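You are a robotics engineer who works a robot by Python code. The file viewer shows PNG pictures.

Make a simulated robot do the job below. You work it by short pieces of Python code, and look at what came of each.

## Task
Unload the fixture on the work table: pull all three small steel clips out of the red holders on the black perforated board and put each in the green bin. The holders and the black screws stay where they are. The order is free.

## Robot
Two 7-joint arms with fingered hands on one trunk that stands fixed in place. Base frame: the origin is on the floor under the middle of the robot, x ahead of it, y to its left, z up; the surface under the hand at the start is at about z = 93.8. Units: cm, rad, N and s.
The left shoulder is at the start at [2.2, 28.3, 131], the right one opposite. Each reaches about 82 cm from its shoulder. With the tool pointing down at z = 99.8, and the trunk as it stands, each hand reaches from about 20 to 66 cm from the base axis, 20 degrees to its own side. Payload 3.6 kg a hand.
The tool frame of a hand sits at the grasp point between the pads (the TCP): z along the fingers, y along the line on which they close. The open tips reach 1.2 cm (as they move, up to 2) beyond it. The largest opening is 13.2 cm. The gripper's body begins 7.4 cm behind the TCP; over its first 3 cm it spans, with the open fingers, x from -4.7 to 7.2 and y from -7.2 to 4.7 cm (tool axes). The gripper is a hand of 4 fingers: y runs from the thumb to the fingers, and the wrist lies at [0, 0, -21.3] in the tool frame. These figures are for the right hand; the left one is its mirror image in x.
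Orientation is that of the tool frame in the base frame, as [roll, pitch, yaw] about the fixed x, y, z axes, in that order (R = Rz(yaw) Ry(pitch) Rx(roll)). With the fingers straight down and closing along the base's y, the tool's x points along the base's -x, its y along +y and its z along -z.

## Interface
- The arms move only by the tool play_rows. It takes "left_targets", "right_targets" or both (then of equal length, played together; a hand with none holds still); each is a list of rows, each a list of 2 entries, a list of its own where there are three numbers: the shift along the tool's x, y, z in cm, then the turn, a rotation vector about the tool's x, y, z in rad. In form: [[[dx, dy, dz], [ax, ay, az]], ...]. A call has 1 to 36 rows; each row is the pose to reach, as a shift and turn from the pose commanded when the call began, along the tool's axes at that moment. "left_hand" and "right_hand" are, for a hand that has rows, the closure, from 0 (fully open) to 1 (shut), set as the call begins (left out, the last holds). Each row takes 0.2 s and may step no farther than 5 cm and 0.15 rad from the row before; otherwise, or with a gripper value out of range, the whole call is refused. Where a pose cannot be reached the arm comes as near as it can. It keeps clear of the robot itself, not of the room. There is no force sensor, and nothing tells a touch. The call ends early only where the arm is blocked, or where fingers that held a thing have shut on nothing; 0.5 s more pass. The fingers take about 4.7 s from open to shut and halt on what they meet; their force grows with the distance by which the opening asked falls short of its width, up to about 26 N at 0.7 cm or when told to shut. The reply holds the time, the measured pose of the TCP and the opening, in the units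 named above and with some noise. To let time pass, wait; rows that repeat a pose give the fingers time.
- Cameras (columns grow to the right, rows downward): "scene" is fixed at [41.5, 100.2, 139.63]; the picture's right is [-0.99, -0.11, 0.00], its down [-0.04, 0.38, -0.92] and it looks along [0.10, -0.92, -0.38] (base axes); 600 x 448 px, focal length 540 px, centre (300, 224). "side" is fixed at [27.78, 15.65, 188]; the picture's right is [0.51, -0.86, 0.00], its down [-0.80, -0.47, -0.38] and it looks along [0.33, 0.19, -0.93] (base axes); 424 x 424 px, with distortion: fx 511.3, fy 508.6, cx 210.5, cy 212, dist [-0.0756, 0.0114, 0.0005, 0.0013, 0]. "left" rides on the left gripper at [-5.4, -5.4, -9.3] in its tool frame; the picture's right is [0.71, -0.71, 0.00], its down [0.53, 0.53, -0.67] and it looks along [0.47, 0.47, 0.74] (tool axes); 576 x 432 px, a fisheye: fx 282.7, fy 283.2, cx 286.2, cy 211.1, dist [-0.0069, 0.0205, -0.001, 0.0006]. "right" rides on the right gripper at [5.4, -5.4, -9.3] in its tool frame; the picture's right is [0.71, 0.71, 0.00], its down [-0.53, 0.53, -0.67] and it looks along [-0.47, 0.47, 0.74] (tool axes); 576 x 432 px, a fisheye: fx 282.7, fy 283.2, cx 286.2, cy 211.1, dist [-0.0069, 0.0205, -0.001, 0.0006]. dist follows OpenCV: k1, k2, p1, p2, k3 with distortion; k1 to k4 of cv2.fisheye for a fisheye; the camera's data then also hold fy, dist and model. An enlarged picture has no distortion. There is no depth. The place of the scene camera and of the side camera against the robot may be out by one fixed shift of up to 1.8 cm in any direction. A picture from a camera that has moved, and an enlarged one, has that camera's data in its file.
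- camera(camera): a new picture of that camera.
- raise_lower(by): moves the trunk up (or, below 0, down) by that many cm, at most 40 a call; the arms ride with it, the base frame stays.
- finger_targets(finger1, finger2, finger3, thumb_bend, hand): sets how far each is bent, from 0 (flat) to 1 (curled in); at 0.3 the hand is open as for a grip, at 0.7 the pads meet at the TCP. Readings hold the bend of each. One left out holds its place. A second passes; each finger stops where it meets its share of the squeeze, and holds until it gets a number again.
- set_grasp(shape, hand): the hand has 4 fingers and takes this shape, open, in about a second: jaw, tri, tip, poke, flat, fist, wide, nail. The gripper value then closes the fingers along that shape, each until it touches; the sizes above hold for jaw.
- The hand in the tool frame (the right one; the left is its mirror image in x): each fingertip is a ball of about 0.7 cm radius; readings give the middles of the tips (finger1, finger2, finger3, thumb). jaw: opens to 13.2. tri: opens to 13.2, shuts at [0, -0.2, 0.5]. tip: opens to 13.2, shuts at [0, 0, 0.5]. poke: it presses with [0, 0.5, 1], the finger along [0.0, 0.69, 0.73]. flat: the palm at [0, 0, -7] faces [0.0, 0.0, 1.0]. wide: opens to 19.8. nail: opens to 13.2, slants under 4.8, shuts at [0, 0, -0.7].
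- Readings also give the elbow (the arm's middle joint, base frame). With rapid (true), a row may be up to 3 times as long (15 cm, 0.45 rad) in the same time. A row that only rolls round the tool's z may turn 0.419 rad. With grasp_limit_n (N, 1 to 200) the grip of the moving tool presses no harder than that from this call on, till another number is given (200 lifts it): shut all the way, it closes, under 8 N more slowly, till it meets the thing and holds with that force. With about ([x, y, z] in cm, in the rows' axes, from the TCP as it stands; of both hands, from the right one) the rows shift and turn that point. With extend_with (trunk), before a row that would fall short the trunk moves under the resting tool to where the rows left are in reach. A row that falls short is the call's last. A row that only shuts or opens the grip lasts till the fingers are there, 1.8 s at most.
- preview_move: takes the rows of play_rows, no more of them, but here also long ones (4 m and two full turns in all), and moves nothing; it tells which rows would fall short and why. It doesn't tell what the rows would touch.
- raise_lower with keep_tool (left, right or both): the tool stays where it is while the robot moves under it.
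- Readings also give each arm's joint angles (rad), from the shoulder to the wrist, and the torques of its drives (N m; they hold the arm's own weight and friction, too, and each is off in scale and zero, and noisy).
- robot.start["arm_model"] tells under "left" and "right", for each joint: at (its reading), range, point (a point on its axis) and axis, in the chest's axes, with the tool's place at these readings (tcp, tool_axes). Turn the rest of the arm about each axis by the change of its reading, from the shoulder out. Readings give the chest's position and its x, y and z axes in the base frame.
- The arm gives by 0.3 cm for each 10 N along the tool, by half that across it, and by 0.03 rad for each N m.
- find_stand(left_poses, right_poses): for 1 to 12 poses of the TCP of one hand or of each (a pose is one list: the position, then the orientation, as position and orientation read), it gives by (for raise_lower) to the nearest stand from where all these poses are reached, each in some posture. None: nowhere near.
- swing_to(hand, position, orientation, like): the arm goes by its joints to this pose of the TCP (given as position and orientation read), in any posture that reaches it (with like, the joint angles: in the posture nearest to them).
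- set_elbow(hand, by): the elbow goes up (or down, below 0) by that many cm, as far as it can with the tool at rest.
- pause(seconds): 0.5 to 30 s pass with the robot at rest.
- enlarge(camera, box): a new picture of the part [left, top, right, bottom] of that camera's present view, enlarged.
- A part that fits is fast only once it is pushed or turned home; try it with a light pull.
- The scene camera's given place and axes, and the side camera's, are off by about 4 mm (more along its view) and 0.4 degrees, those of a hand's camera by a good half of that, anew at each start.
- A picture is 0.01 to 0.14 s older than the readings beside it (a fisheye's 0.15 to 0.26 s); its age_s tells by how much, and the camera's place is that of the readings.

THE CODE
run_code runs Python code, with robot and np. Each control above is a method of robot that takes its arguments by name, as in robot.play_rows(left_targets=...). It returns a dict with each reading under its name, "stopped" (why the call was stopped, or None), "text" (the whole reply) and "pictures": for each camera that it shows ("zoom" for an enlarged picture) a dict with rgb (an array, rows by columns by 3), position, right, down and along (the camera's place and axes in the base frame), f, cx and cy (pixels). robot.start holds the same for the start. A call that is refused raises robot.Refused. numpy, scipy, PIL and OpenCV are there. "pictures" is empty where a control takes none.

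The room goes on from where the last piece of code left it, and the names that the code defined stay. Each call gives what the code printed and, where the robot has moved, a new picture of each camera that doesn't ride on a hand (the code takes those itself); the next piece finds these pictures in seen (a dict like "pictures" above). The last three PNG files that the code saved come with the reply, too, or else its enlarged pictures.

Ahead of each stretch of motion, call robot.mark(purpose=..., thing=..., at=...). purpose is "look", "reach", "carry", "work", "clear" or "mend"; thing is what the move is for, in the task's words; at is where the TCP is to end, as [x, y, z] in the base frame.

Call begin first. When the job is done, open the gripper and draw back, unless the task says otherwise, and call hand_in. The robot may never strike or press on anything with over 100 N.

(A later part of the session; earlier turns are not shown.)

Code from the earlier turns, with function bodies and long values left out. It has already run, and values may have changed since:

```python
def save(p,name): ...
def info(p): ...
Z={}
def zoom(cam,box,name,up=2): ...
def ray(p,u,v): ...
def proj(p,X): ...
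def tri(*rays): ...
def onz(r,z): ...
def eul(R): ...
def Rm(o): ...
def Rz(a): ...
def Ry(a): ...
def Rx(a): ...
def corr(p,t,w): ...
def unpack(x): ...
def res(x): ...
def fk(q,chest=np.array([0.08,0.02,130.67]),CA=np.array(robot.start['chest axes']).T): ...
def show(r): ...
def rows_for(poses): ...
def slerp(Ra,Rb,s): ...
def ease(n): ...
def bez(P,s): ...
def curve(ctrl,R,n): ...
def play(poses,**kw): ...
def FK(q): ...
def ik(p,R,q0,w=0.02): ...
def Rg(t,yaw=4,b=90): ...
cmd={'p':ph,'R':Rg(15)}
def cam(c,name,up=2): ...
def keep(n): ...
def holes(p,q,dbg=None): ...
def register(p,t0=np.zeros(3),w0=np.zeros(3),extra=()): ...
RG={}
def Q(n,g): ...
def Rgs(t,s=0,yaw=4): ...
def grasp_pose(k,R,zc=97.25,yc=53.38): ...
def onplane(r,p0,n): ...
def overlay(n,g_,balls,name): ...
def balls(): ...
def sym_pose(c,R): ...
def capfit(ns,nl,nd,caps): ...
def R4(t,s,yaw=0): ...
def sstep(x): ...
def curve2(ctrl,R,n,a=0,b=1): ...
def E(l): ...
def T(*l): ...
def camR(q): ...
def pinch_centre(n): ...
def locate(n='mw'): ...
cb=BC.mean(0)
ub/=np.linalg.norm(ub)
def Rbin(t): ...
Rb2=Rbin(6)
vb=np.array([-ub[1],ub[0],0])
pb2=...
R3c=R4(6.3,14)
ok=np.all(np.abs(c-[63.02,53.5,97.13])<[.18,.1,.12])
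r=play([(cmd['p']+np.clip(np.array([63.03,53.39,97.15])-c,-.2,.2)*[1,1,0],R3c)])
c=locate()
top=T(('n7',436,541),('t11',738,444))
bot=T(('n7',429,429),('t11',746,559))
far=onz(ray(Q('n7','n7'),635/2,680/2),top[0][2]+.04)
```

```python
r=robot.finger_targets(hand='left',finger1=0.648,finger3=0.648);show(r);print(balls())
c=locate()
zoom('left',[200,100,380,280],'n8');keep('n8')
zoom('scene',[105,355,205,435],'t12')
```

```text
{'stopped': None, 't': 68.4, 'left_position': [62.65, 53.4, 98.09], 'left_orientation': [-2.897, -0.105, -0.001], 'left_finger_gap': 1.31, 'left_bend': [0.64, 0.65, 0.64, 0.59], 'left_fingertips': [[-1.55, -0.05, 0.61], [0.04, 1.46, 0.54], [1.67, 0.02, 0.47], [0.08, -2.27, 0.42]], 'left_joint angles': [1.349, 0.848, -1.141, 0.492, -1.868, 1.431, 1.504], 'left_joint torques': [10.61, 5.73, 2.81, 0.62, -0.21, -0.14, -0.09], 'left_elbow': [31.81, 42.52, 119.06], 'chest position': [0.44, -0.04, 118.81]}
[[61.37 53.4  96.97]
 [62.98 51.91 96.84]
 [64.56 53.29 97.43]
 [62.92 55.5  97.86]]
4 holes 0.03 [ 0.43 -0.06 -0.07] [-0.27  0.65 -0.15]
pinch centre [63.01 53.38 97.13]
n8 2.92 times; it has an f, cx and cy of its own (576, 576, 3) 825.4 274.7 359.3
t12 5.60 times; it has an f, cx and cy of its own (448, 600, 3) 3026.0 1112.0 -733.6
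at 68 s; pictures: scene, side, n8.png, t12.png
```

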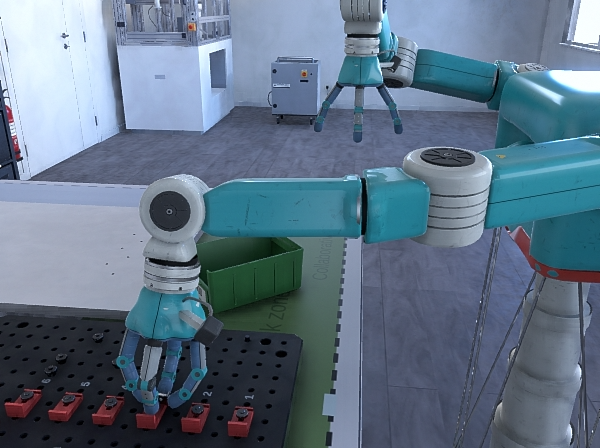

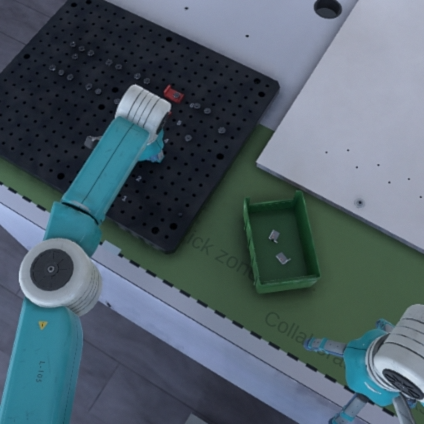

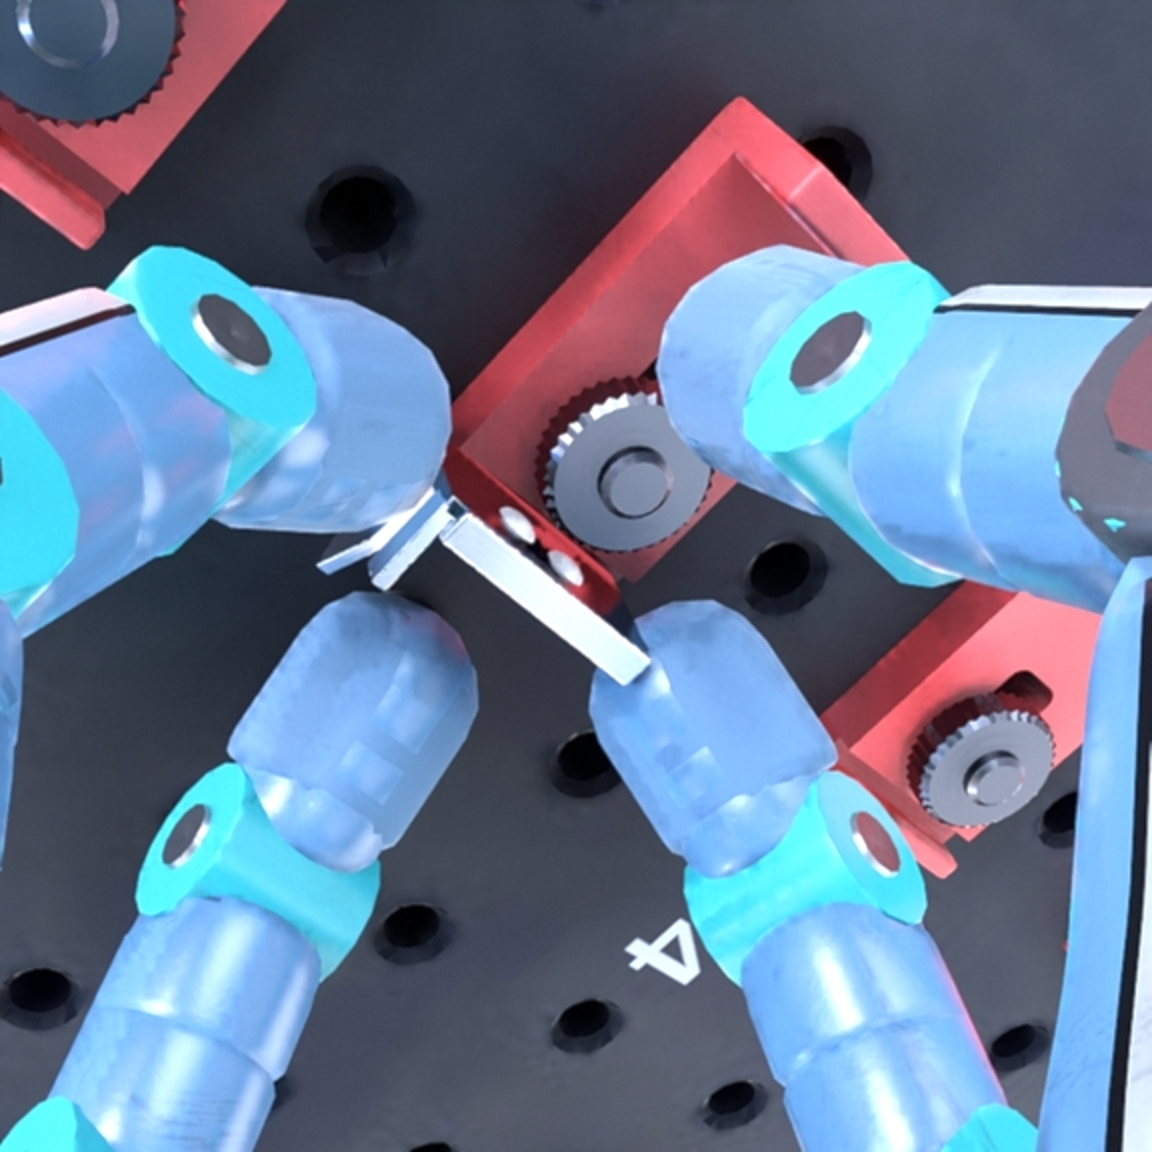

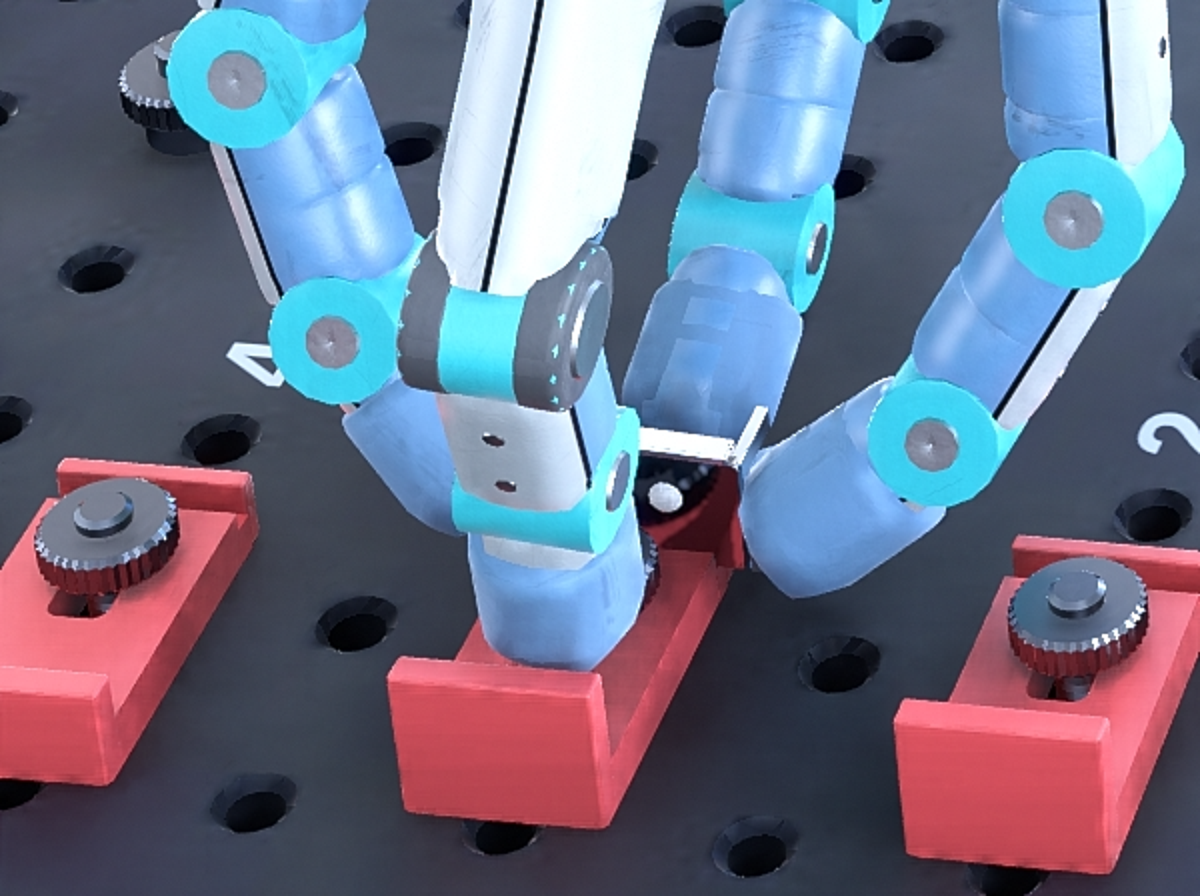

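```python
robot.mark(purpose='work',thing='steel clip in holder 3',at=(cmd['p']+[0,0.08,0.7]).tolist())
g3c=cmd['p'].copy()
r=play([(g3c+[0,0.06,0.3],R3c),(g3c+[0,0.08,0.7],R3c)]);print(balls())
zoom('left',[200,100,380,280],'n9');keep('n9')
zoom('scene',[105,355,205,435],'t13')
```

```text
{'stopped': None, 't': 69.1, 'left_position': [62.71, 53.37, 98.67], 'left_orientation': [-2.898, -0.11, -0.002], 'left_finger_gap': 1.38, 'left_bend': [0.64, 0.65, 0.64, 0.59], 'left_fingertips': [[-1.66, 0.01, 0.4], [0.04, 1.46, 0.54], [1.63, 0.03, 0.48], [0.08, -2.27, 0.42]], 'left_joint angles': [1.36, 0.852, -1.143, 0.494, -1.868, 1.442, 1.503], 'left_joint torques': [10.54, 5.63, 3.0, 0.21, -0.24, -0.08, -0.11], 'left_elbow': [31.59, 42.16, 119.69], 'chest position': [0.44, -0.04, 118.81]}
cmd [62.7  53.47 98.77] err [ 0.01 -0.1  -0.1 ] [-0.04 -0.   -0.12]
[[61.3  53.26 97.72]
 [63.04 51.88 97.42]
 [64.58 53.25 98.  ]
 [62.98 55.47 98.44]]
n9 2.92 times; it has an f, cx and cy of its own (576, 576, 3) 825.4 274.7 359.3
t13 5.60 times; it has an f, cx and cy of its own (448, 600, 3) 3026.0 1112.0 -733.6
at 69 s; pictures: scene, side, n9.png, t13.png
```

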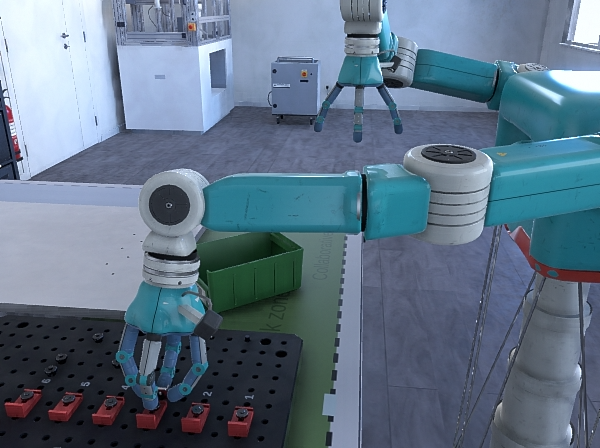

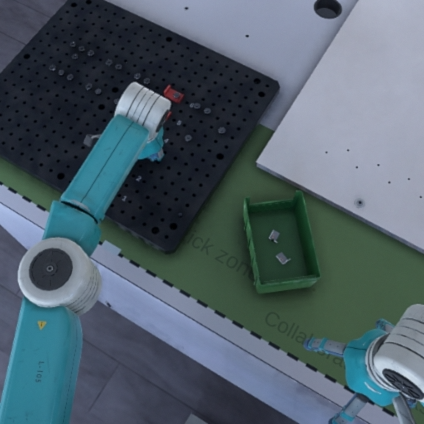

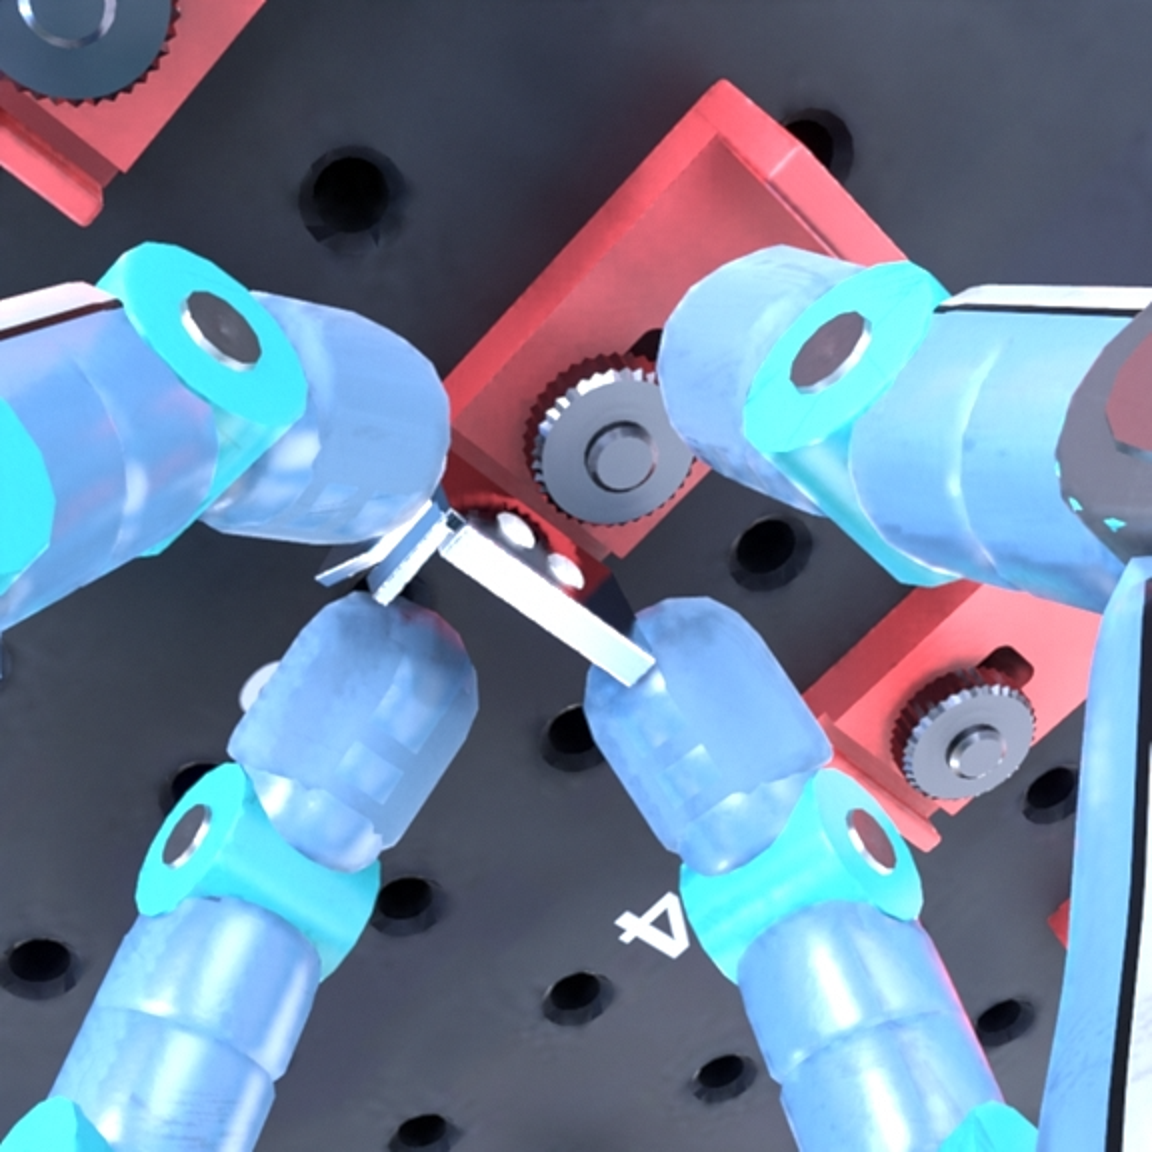

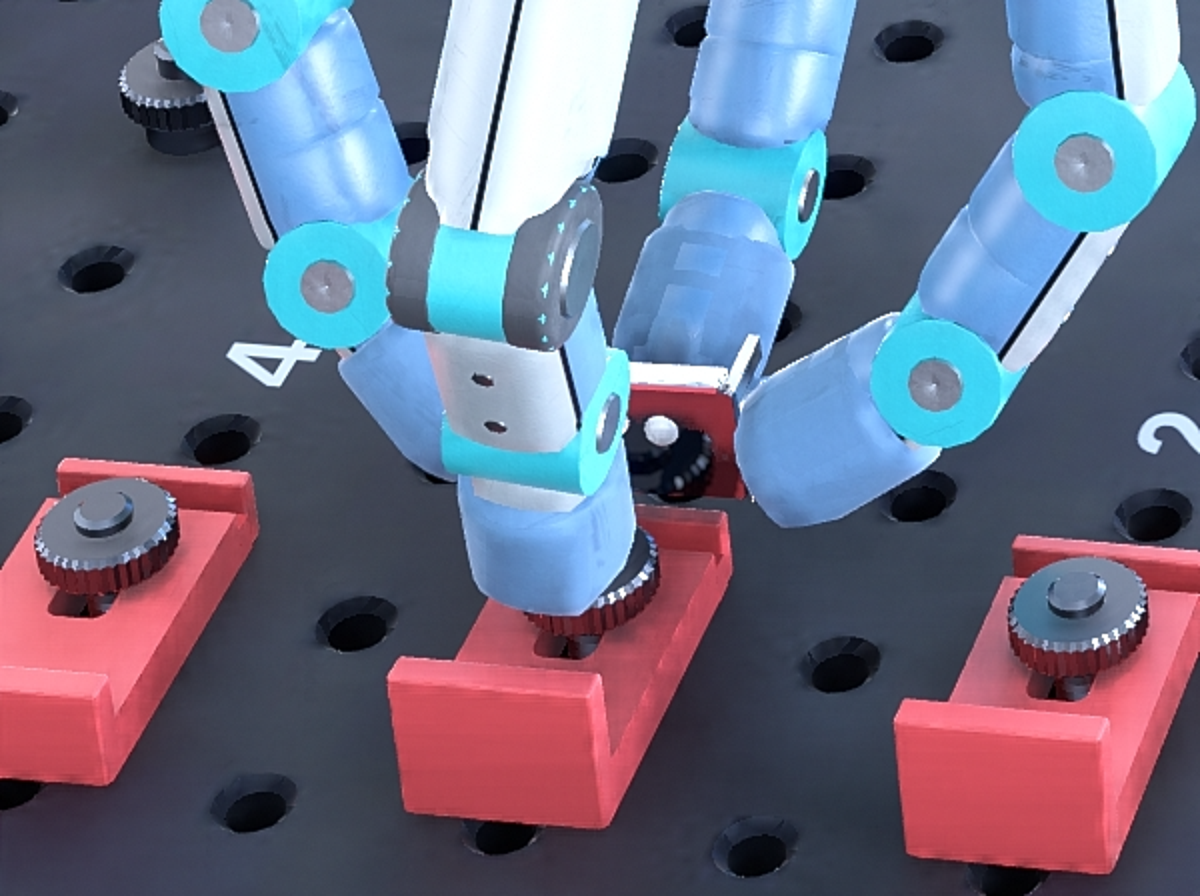

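```python
r=robot.finger_targets(hand='left',finger2=0.718,thumb_bend=0.70);show(r);print(balls())
zoom('left',[200,100,380,280],'n10');keep('n10')
zoom('scene',[105,355,205,435],'t14')
for uv in[(600,541),(566,447)]:
    X=onz(ray(Q('d0c','d2'),uv[0]/2,uv[1]/2),94.15);print(X,(X-cb)@ub,(X-cb)@vb)
```

```text
{'stopped': None, 't': 70.0, 'left_position': [62.68, 53.39, 98.63], 'left_orientation': [-2.898, -0.106, -0.002], 'left_finger_gap': 0.18, 'left_bend': [0.65, 0.71, 0.63, 0.7], 'left_fingertips': [[-1.5, -0.07, 0.57], [-0.01, 0.57, 0.4], [1.85, 0.04, 0.66], [-0.06, -0.81, 0.6]], 'left_joint angles': [1.358, 0.852, -1.143, 0.494, -1.868, 1.442, 1.503], 'left_joint torques': [10.82, 5.28, 3.08, 0.32, -0.23, -0.24, -0.1], 'left_elbow': [31.59, 42.16, 119.69], 'chest position': [0.44, -0.03, 118.81]}
[[61.45 53.4  97.56]
 [62.92 52.73 97.73]
 [64.79 53.31 97.8 ]
 [62.86 54.12 97.86]]
n10 2.92 times; it has an f, cx and cy of its own (576, 576, 3) 825.4 274.7 359.3
t14 5.60 times; it has an f, cx and cy of its own (448, 600, 3) 3026.0 1112.0 -733.6
[58.72 18.82 94.15] -2.0740490820777824 -0.6518299903484388
[61.9  22.25 94.15] 2.5379758836731505 0.0980063949060303
at 70 s; pictures: scene, side, n10.png, t14.png
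```

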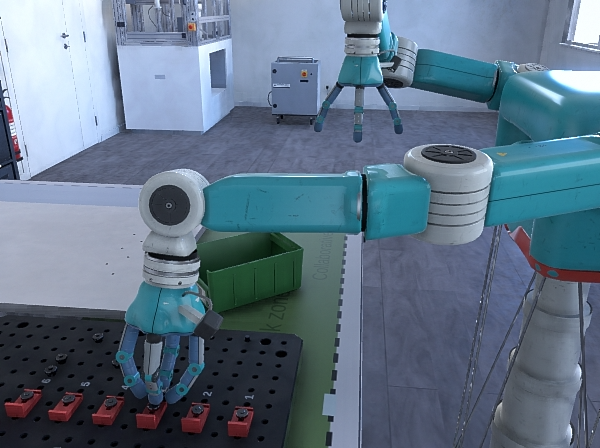

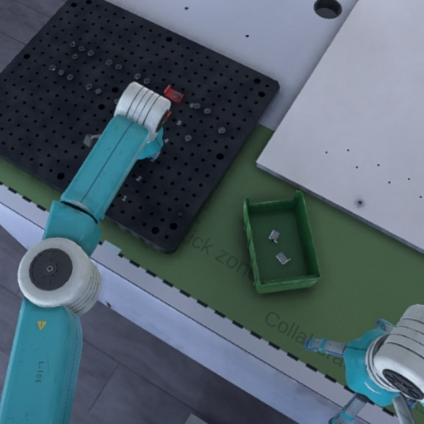

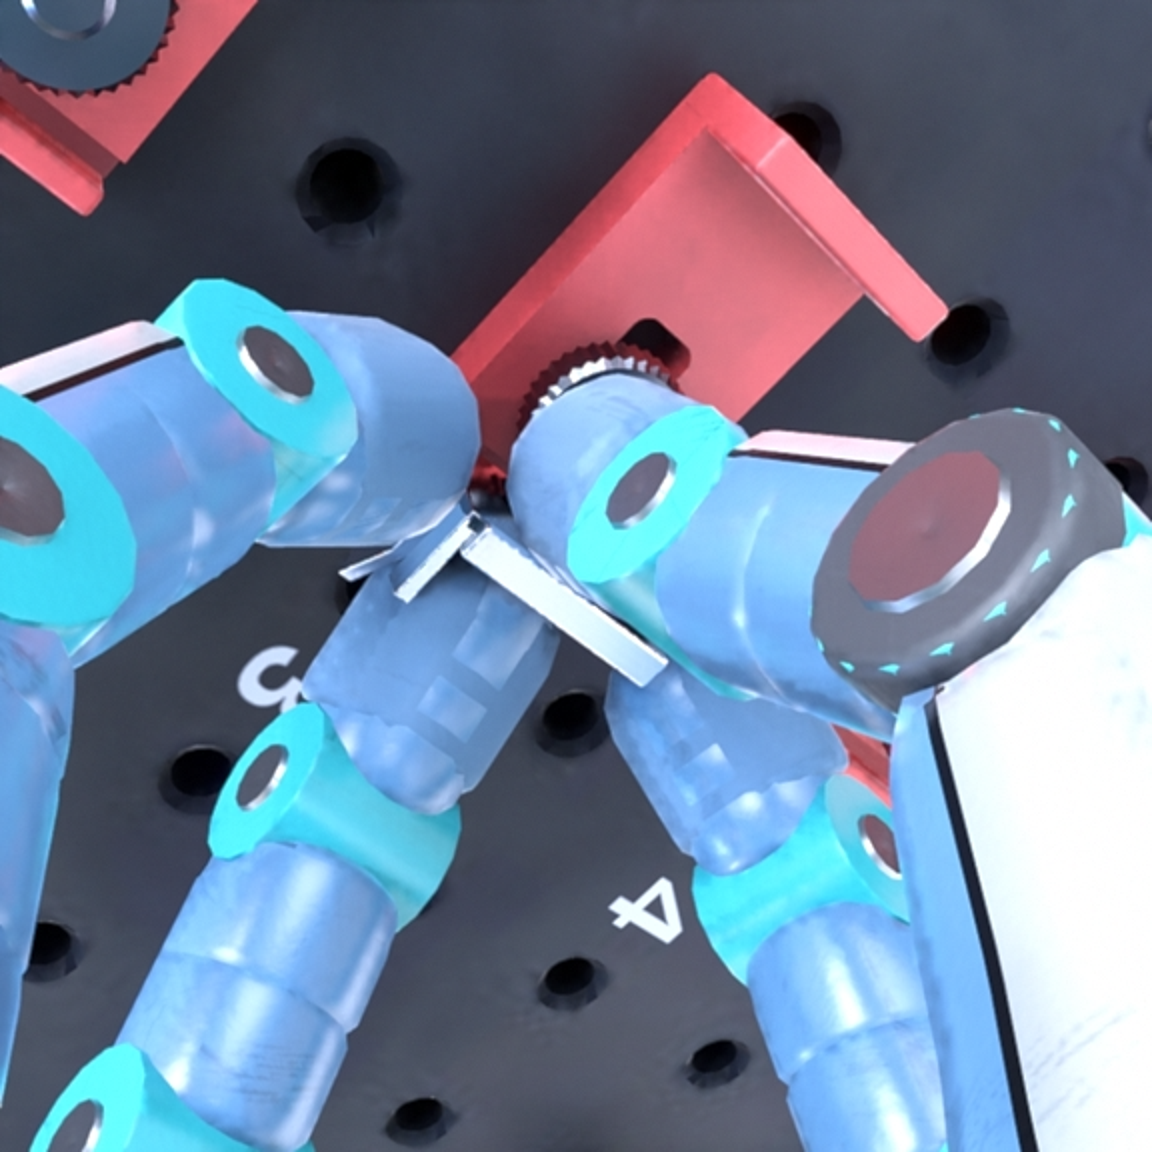

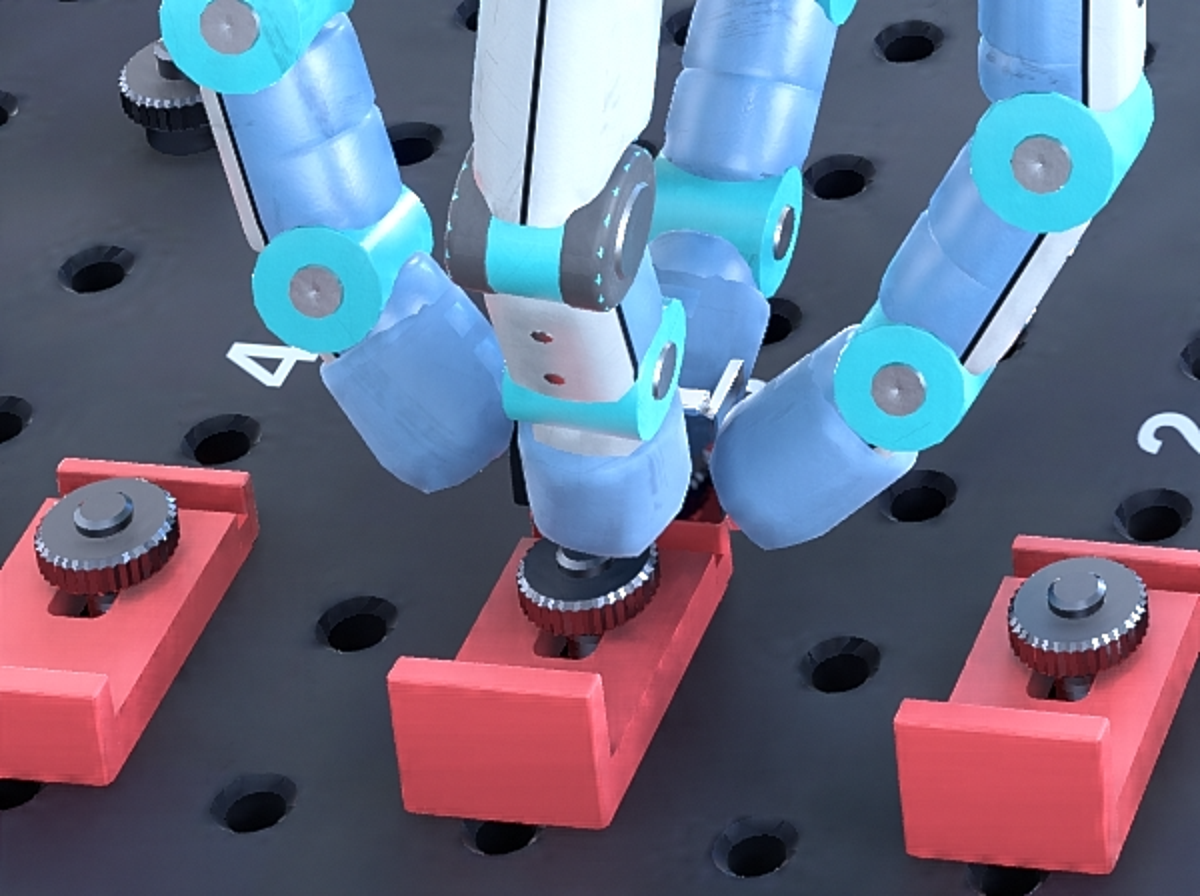

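```python
pb3=pb2-2.0*ub;pb3[2]=97.0;zt=Rb2[:,2];p0=cmd['p']
poses=curve2([p0+[0,0,2],p0+[-.3,-.3,7],p0+[-3,-10,10],pb3-zt*14,pb3-zt*11,pb3-zt*4,pb3],Rb2,25,0.12,0.7)
lat=max(abs((p-pb3)@vb) for p,R in poses[12:] if p[2]<101.5);print(lat,[(round(p[2],1),round((p-pb3)@vb,2)) for p,R in poses])
pv=robot.preview_move(left_targets=rows_for(poses))['text'];print(pv)
if pv.startswith('every') and lat<0.15:
    robot.mark(purpose='carry',thing='steel clip 3 to the green bin',at=pb3.tolist())
    r=play(poses)
    cam('left','Ld')
    zoom('scene',[160,195,330,320],'sd1')
```

```text
0.08284494403583183 [(np.float64(99.1), np.float64(24.05)), (np.float64(99.6), np.float64(24.03)), (np.float64(100.2), np.float64(23.95)), (np.float64(101.0), np.float64(23.75)), (np.float64(101.8), np.float64(23.36)), (np.float64(102.8), np.float64(22.7)), (np.float64(103.8), np.float64(21.7)), (np.float64(104.8), np.float64(20.32)), (np.float64(105.7), np.float64(18.56)), (np.float64(106.5), np.float64(16.45)), (np.float64(107.2), np.float64(14.09)), (np.float64(107.6), np.float64(11.61)), (np.float64(107.7), np.float64(9.15)), (np.float64(107.6), np.float64(6.86)), (np.float64(107.2), np.float64(4.86)), (np.float64(106.5), np.float64(3.22)), (np.float64(105.6), np.float64(1.98)), (np.float64(104.5), np.float64(1.11)), (np.float64(103.2), np.float64(0.55)), (np.float64(101.9), np.float64(0.24)), (np.float64(100.7), np.float64(0.08)), (np.float64(99.5), np.float64(0.02)), (np.float64(98.5), np.float64(0.0)), (np.float64(97.7), np.float64(0.0)), (np.float64(97.0), np.float64(0.0))]
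every row is in reach
left fingertips at the last pose, as now bent (base frame): [[58.5, 21.0, 96.3], [59.8, 20.2, 96.6], [61.7, 20.6, 96.5], [60.0, 21.6, 96.5]]
{'stopped': None, 't': 75.4, 'left_position': [59.95, 20.7, 97.05], 'left_orientation': [-3.069, -0.072, -0.121], 'left_finger_gap': 0.23, 'left_bend': [0.64, 0.71, 0.63, 0.69], 'left_fingertips': [[-1.64, 0.03, 0.61], [0.01, 0.53, 0.35], [1.76, -0.06, 0.61], [-0.03, -0.55, 0.43]], 'left_joint angles': [1.37, 0.62, -1.103, 1.094, -1.817, 1.602, 2.166], 'left_joint torques': [10.78, 3.97, 5.1, 0.67, -0.18, -0.14, -0.05], 'left_elbow': [34.56, 36.31, 117.06], 'chest position': [0.56, -0.05, 118.54]}
cmd [59.89 20.77 97.  ] err [ 0.06 -0.07  0.05] [-0.08  0.12  0.26]
sd1 3.53 times; it has an f, cx and cy of its own (448, 600, 3) 1907.2 494.1 105.8
at 75 s; pictures: scene, side, Ld.png, sd1.png
```

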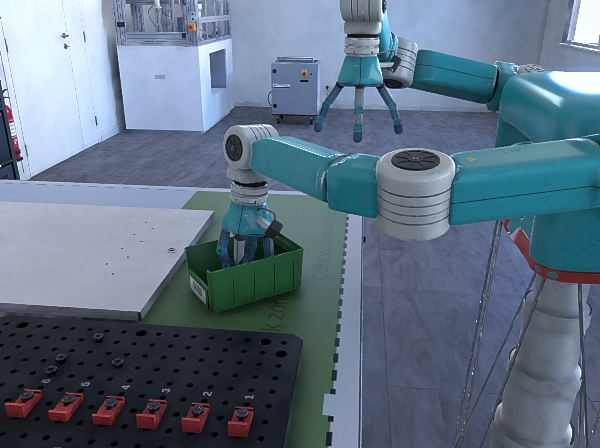

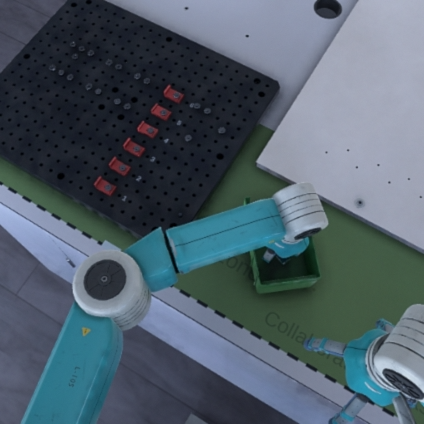

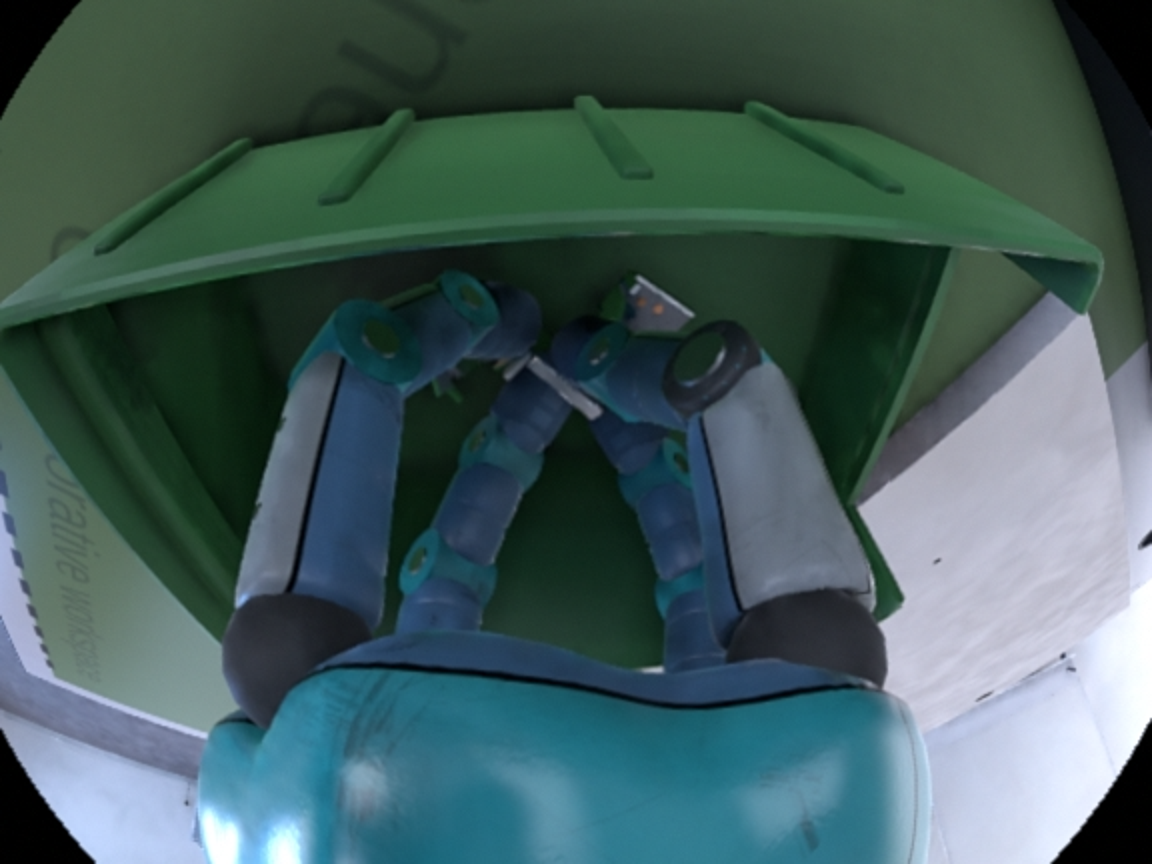

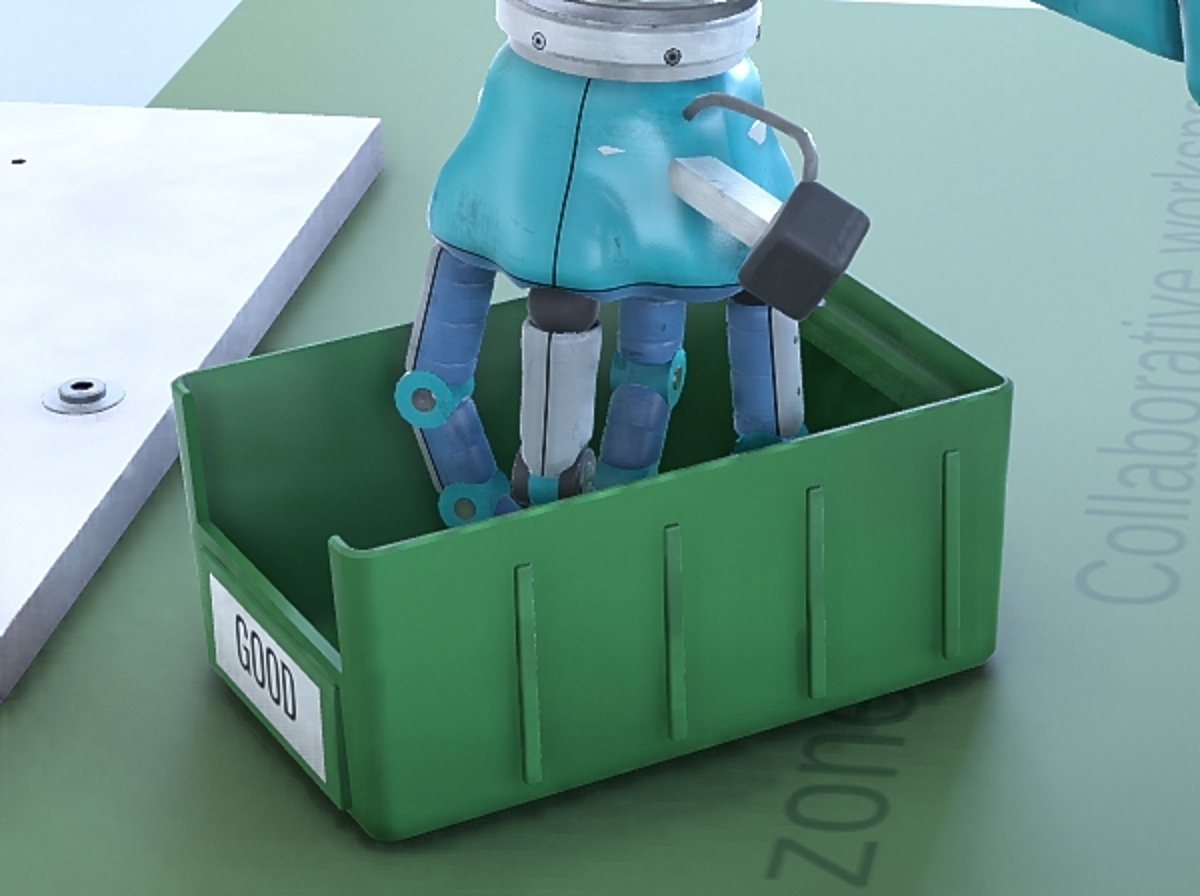

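```python
pe=np.array([48,33,115.])
robot.mark(purpose='clear',thing='steel clip 3 in the green bin',at=pe.tolist())
r=robot.finger_targets(hand='left',finger1=0.61,finger3=0.61,finger2=0.63,thumb_bend=0.61);show(r)
r=play(curve([cmd['p']-zt*8.5],Rb2,6))
cam('left','Le')
r=play(curve([cmd['p']+[-1,0,6],pe],Rb2,14),left_hand=0.0)
zoom('side',[235,185,335,295],'fin_bin')
zoom('scene',[0,300,310,448],'fin_board')
zoom('side',[20,20,260,260],'fin_top')
```

```text
{'stopped': None, 't': 76.2, 'left_position': [59.93, 20.7, 97.07], 'left_orientation': [-3.069, -0.072, -0.121], 'left_finger_gap': 1.6, 'left_bend': [0.6, 0.64, 0.61, 0.61], 'left_fingertips': [[-2.17, -0.03, 0.66], [0.0, 1.81, 0.41], [2.2, 0.05, 0.44], [-0.01, -2.22, 0.48]], 'left_joint angles': [1.37, 0.62, -1.103, 1.094, -1.815, 1.604, 2.166], 'left_joint torques': [11.13, 4.55, 5.5, 0.99, -0.11, -0.03, -0.06], 'left_elbow': [34.56, 36.31, 117.06], 'chest position': [0.56, -0.05, 118.54]}
{'stopped': None, 't': 77.7, 'left_position': [59.09, 20.4, 105.37], 'left_orientation': [-3.069, -0.072, -0.121], 'left_finger_gap': 1.55, 'left_bend': [0.61, 0.63, 0.61, 0.61], 'left_fingertips': [[-2.16, -0.01, 0.46], [0.0, 1.81, 0.41], [1.99, 0.07, 0.57], [-0.01, -2.22, 0.48]], 'left_joint angles': [1.496, 0.656, -1.059, 1.114, -1.744, 1.74, 2.182], 'left_joint torques': [10.95, 3.88, 5.19, 0.38, -0.13, -0.04, -0.08], 'left_elbow': [34.53, 36.07, 121.68], 'chest position': [0.55, -0.05, 118.54]}
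cmd [ 59.19  20.22 105.45] err [-0.1   0.18 -0.08] [-0.08  0.12  0.26]
{'stopped': None, 't': 80.9, 'left_position': [47.87, 32.87, 115.1], 'left_orientation': [-3.069, -0.072, -0.121], 'left_finger_gap': 13.1, 'left_bend': [0.06, 0.3, 0.06, 0.3], 'left_fingertips': [[-9.63, 0.02, -0.9], [-0.05, 7.24, 0.51], [9.57, -0.03, -0.95], [0.03, -7.25, 0.4]], 'left_joint angles': [1.564, 1.239, -1.091, 1.669, -1.415, 1.81, 2.246], 'left_joint torques': [7.85, 3.5, 5.89, -0.34, -0.07, 0.0, -0.13], 'left_elbow': [24.89, 50.02, 128.62], 'chest position': [0.51, 0.03, 118.83]}
cmd [ 48.  33. 115.] err [-0.13 -0.13  0.1 ] [-0.08  0.12  0.26]
fin_bin 3.81 times; it has an f, cx and cy of its own (424, 424, 3) 1950.3 -73.5 104.0
fin_board 1.94 times; it has an f, cx and cy of its own (448, 600, 3) 1045.9 580.6 14.5
fin_top 1.72 times; it has an f, cx and cy of its own (424, 424, 3) 879.8 336.8 339.9
at 81 s; pictures: scene, side, fin_bin.png, fin_board.png, fin_top.png
```

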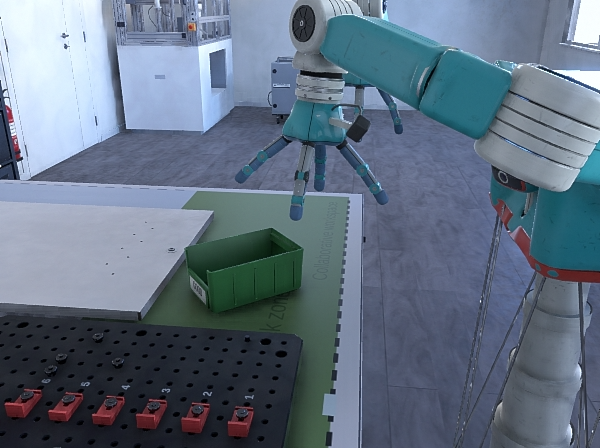

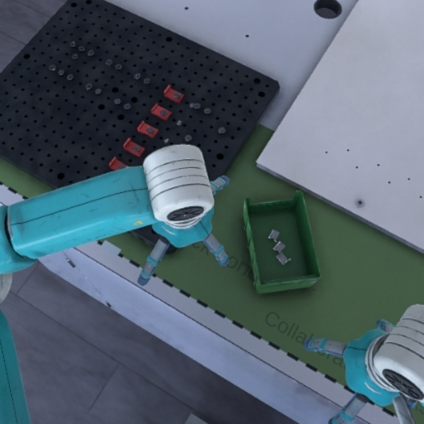

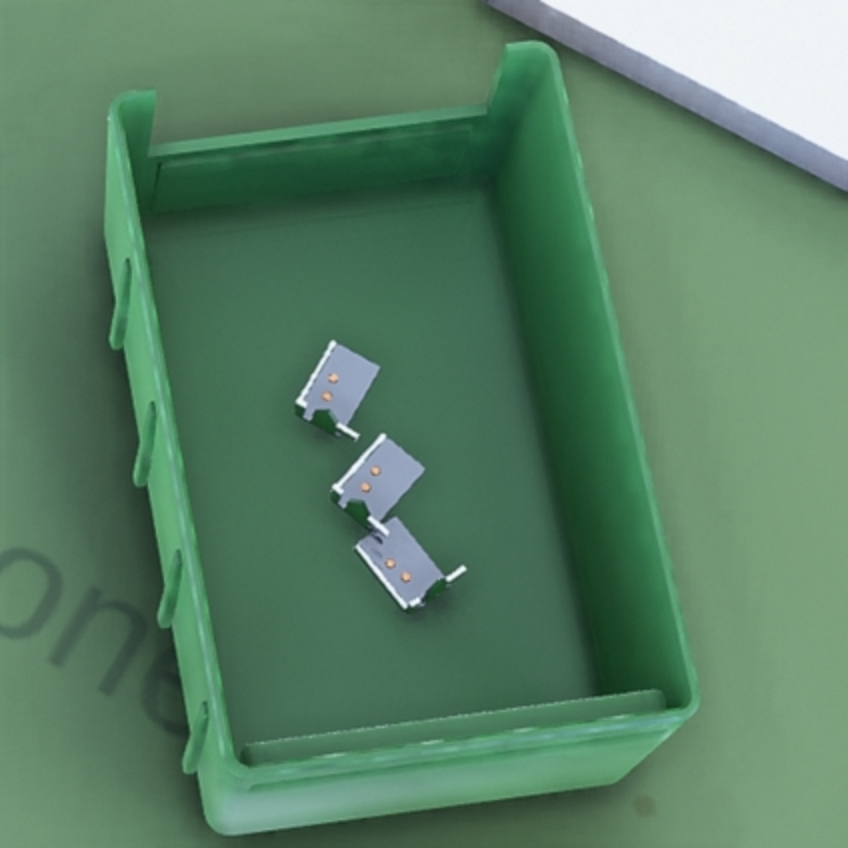

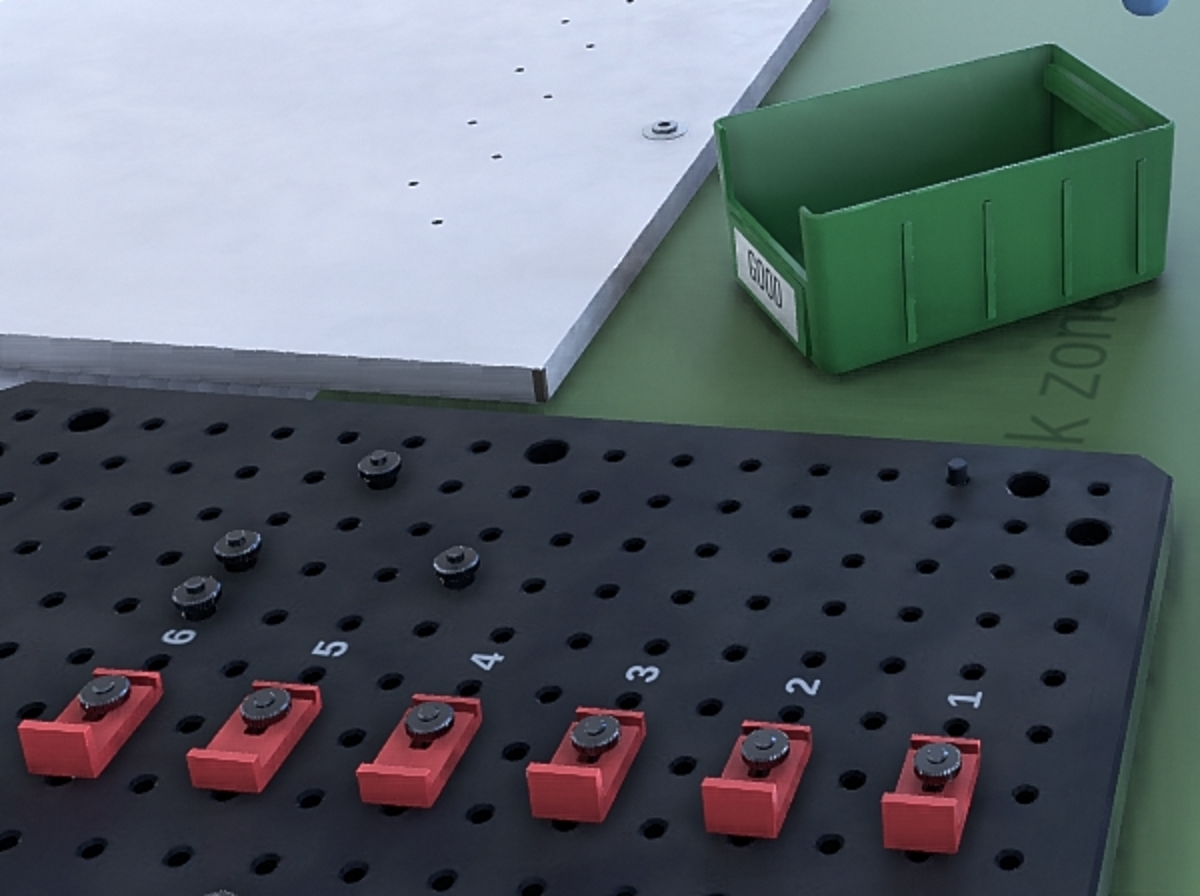

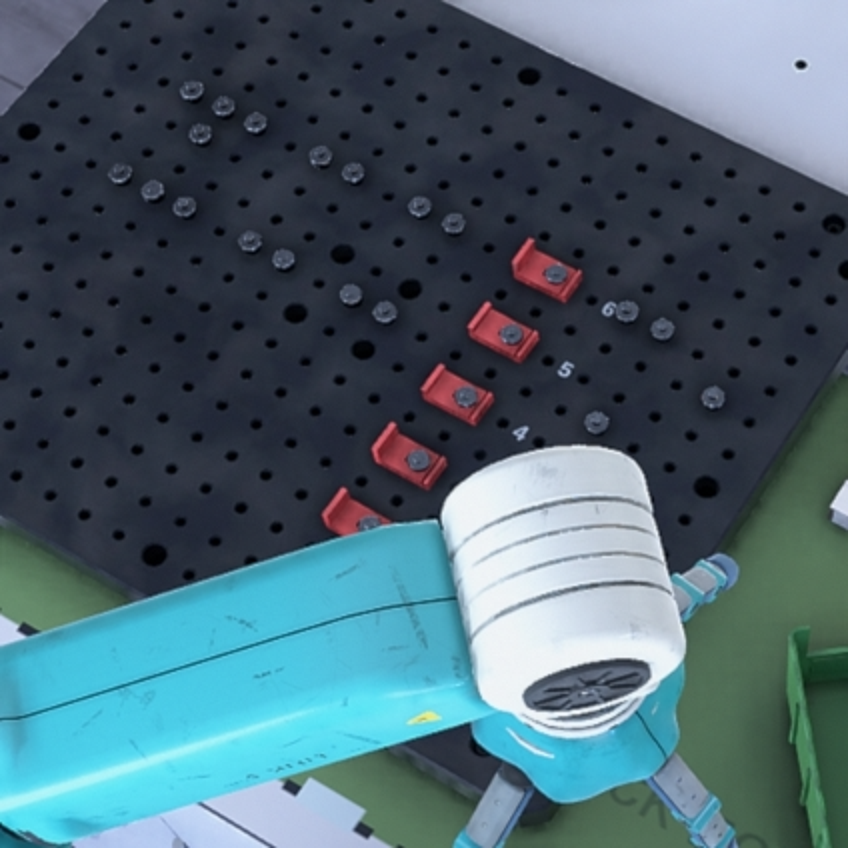

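Request:
hand_in()

```text
Handed in.
```

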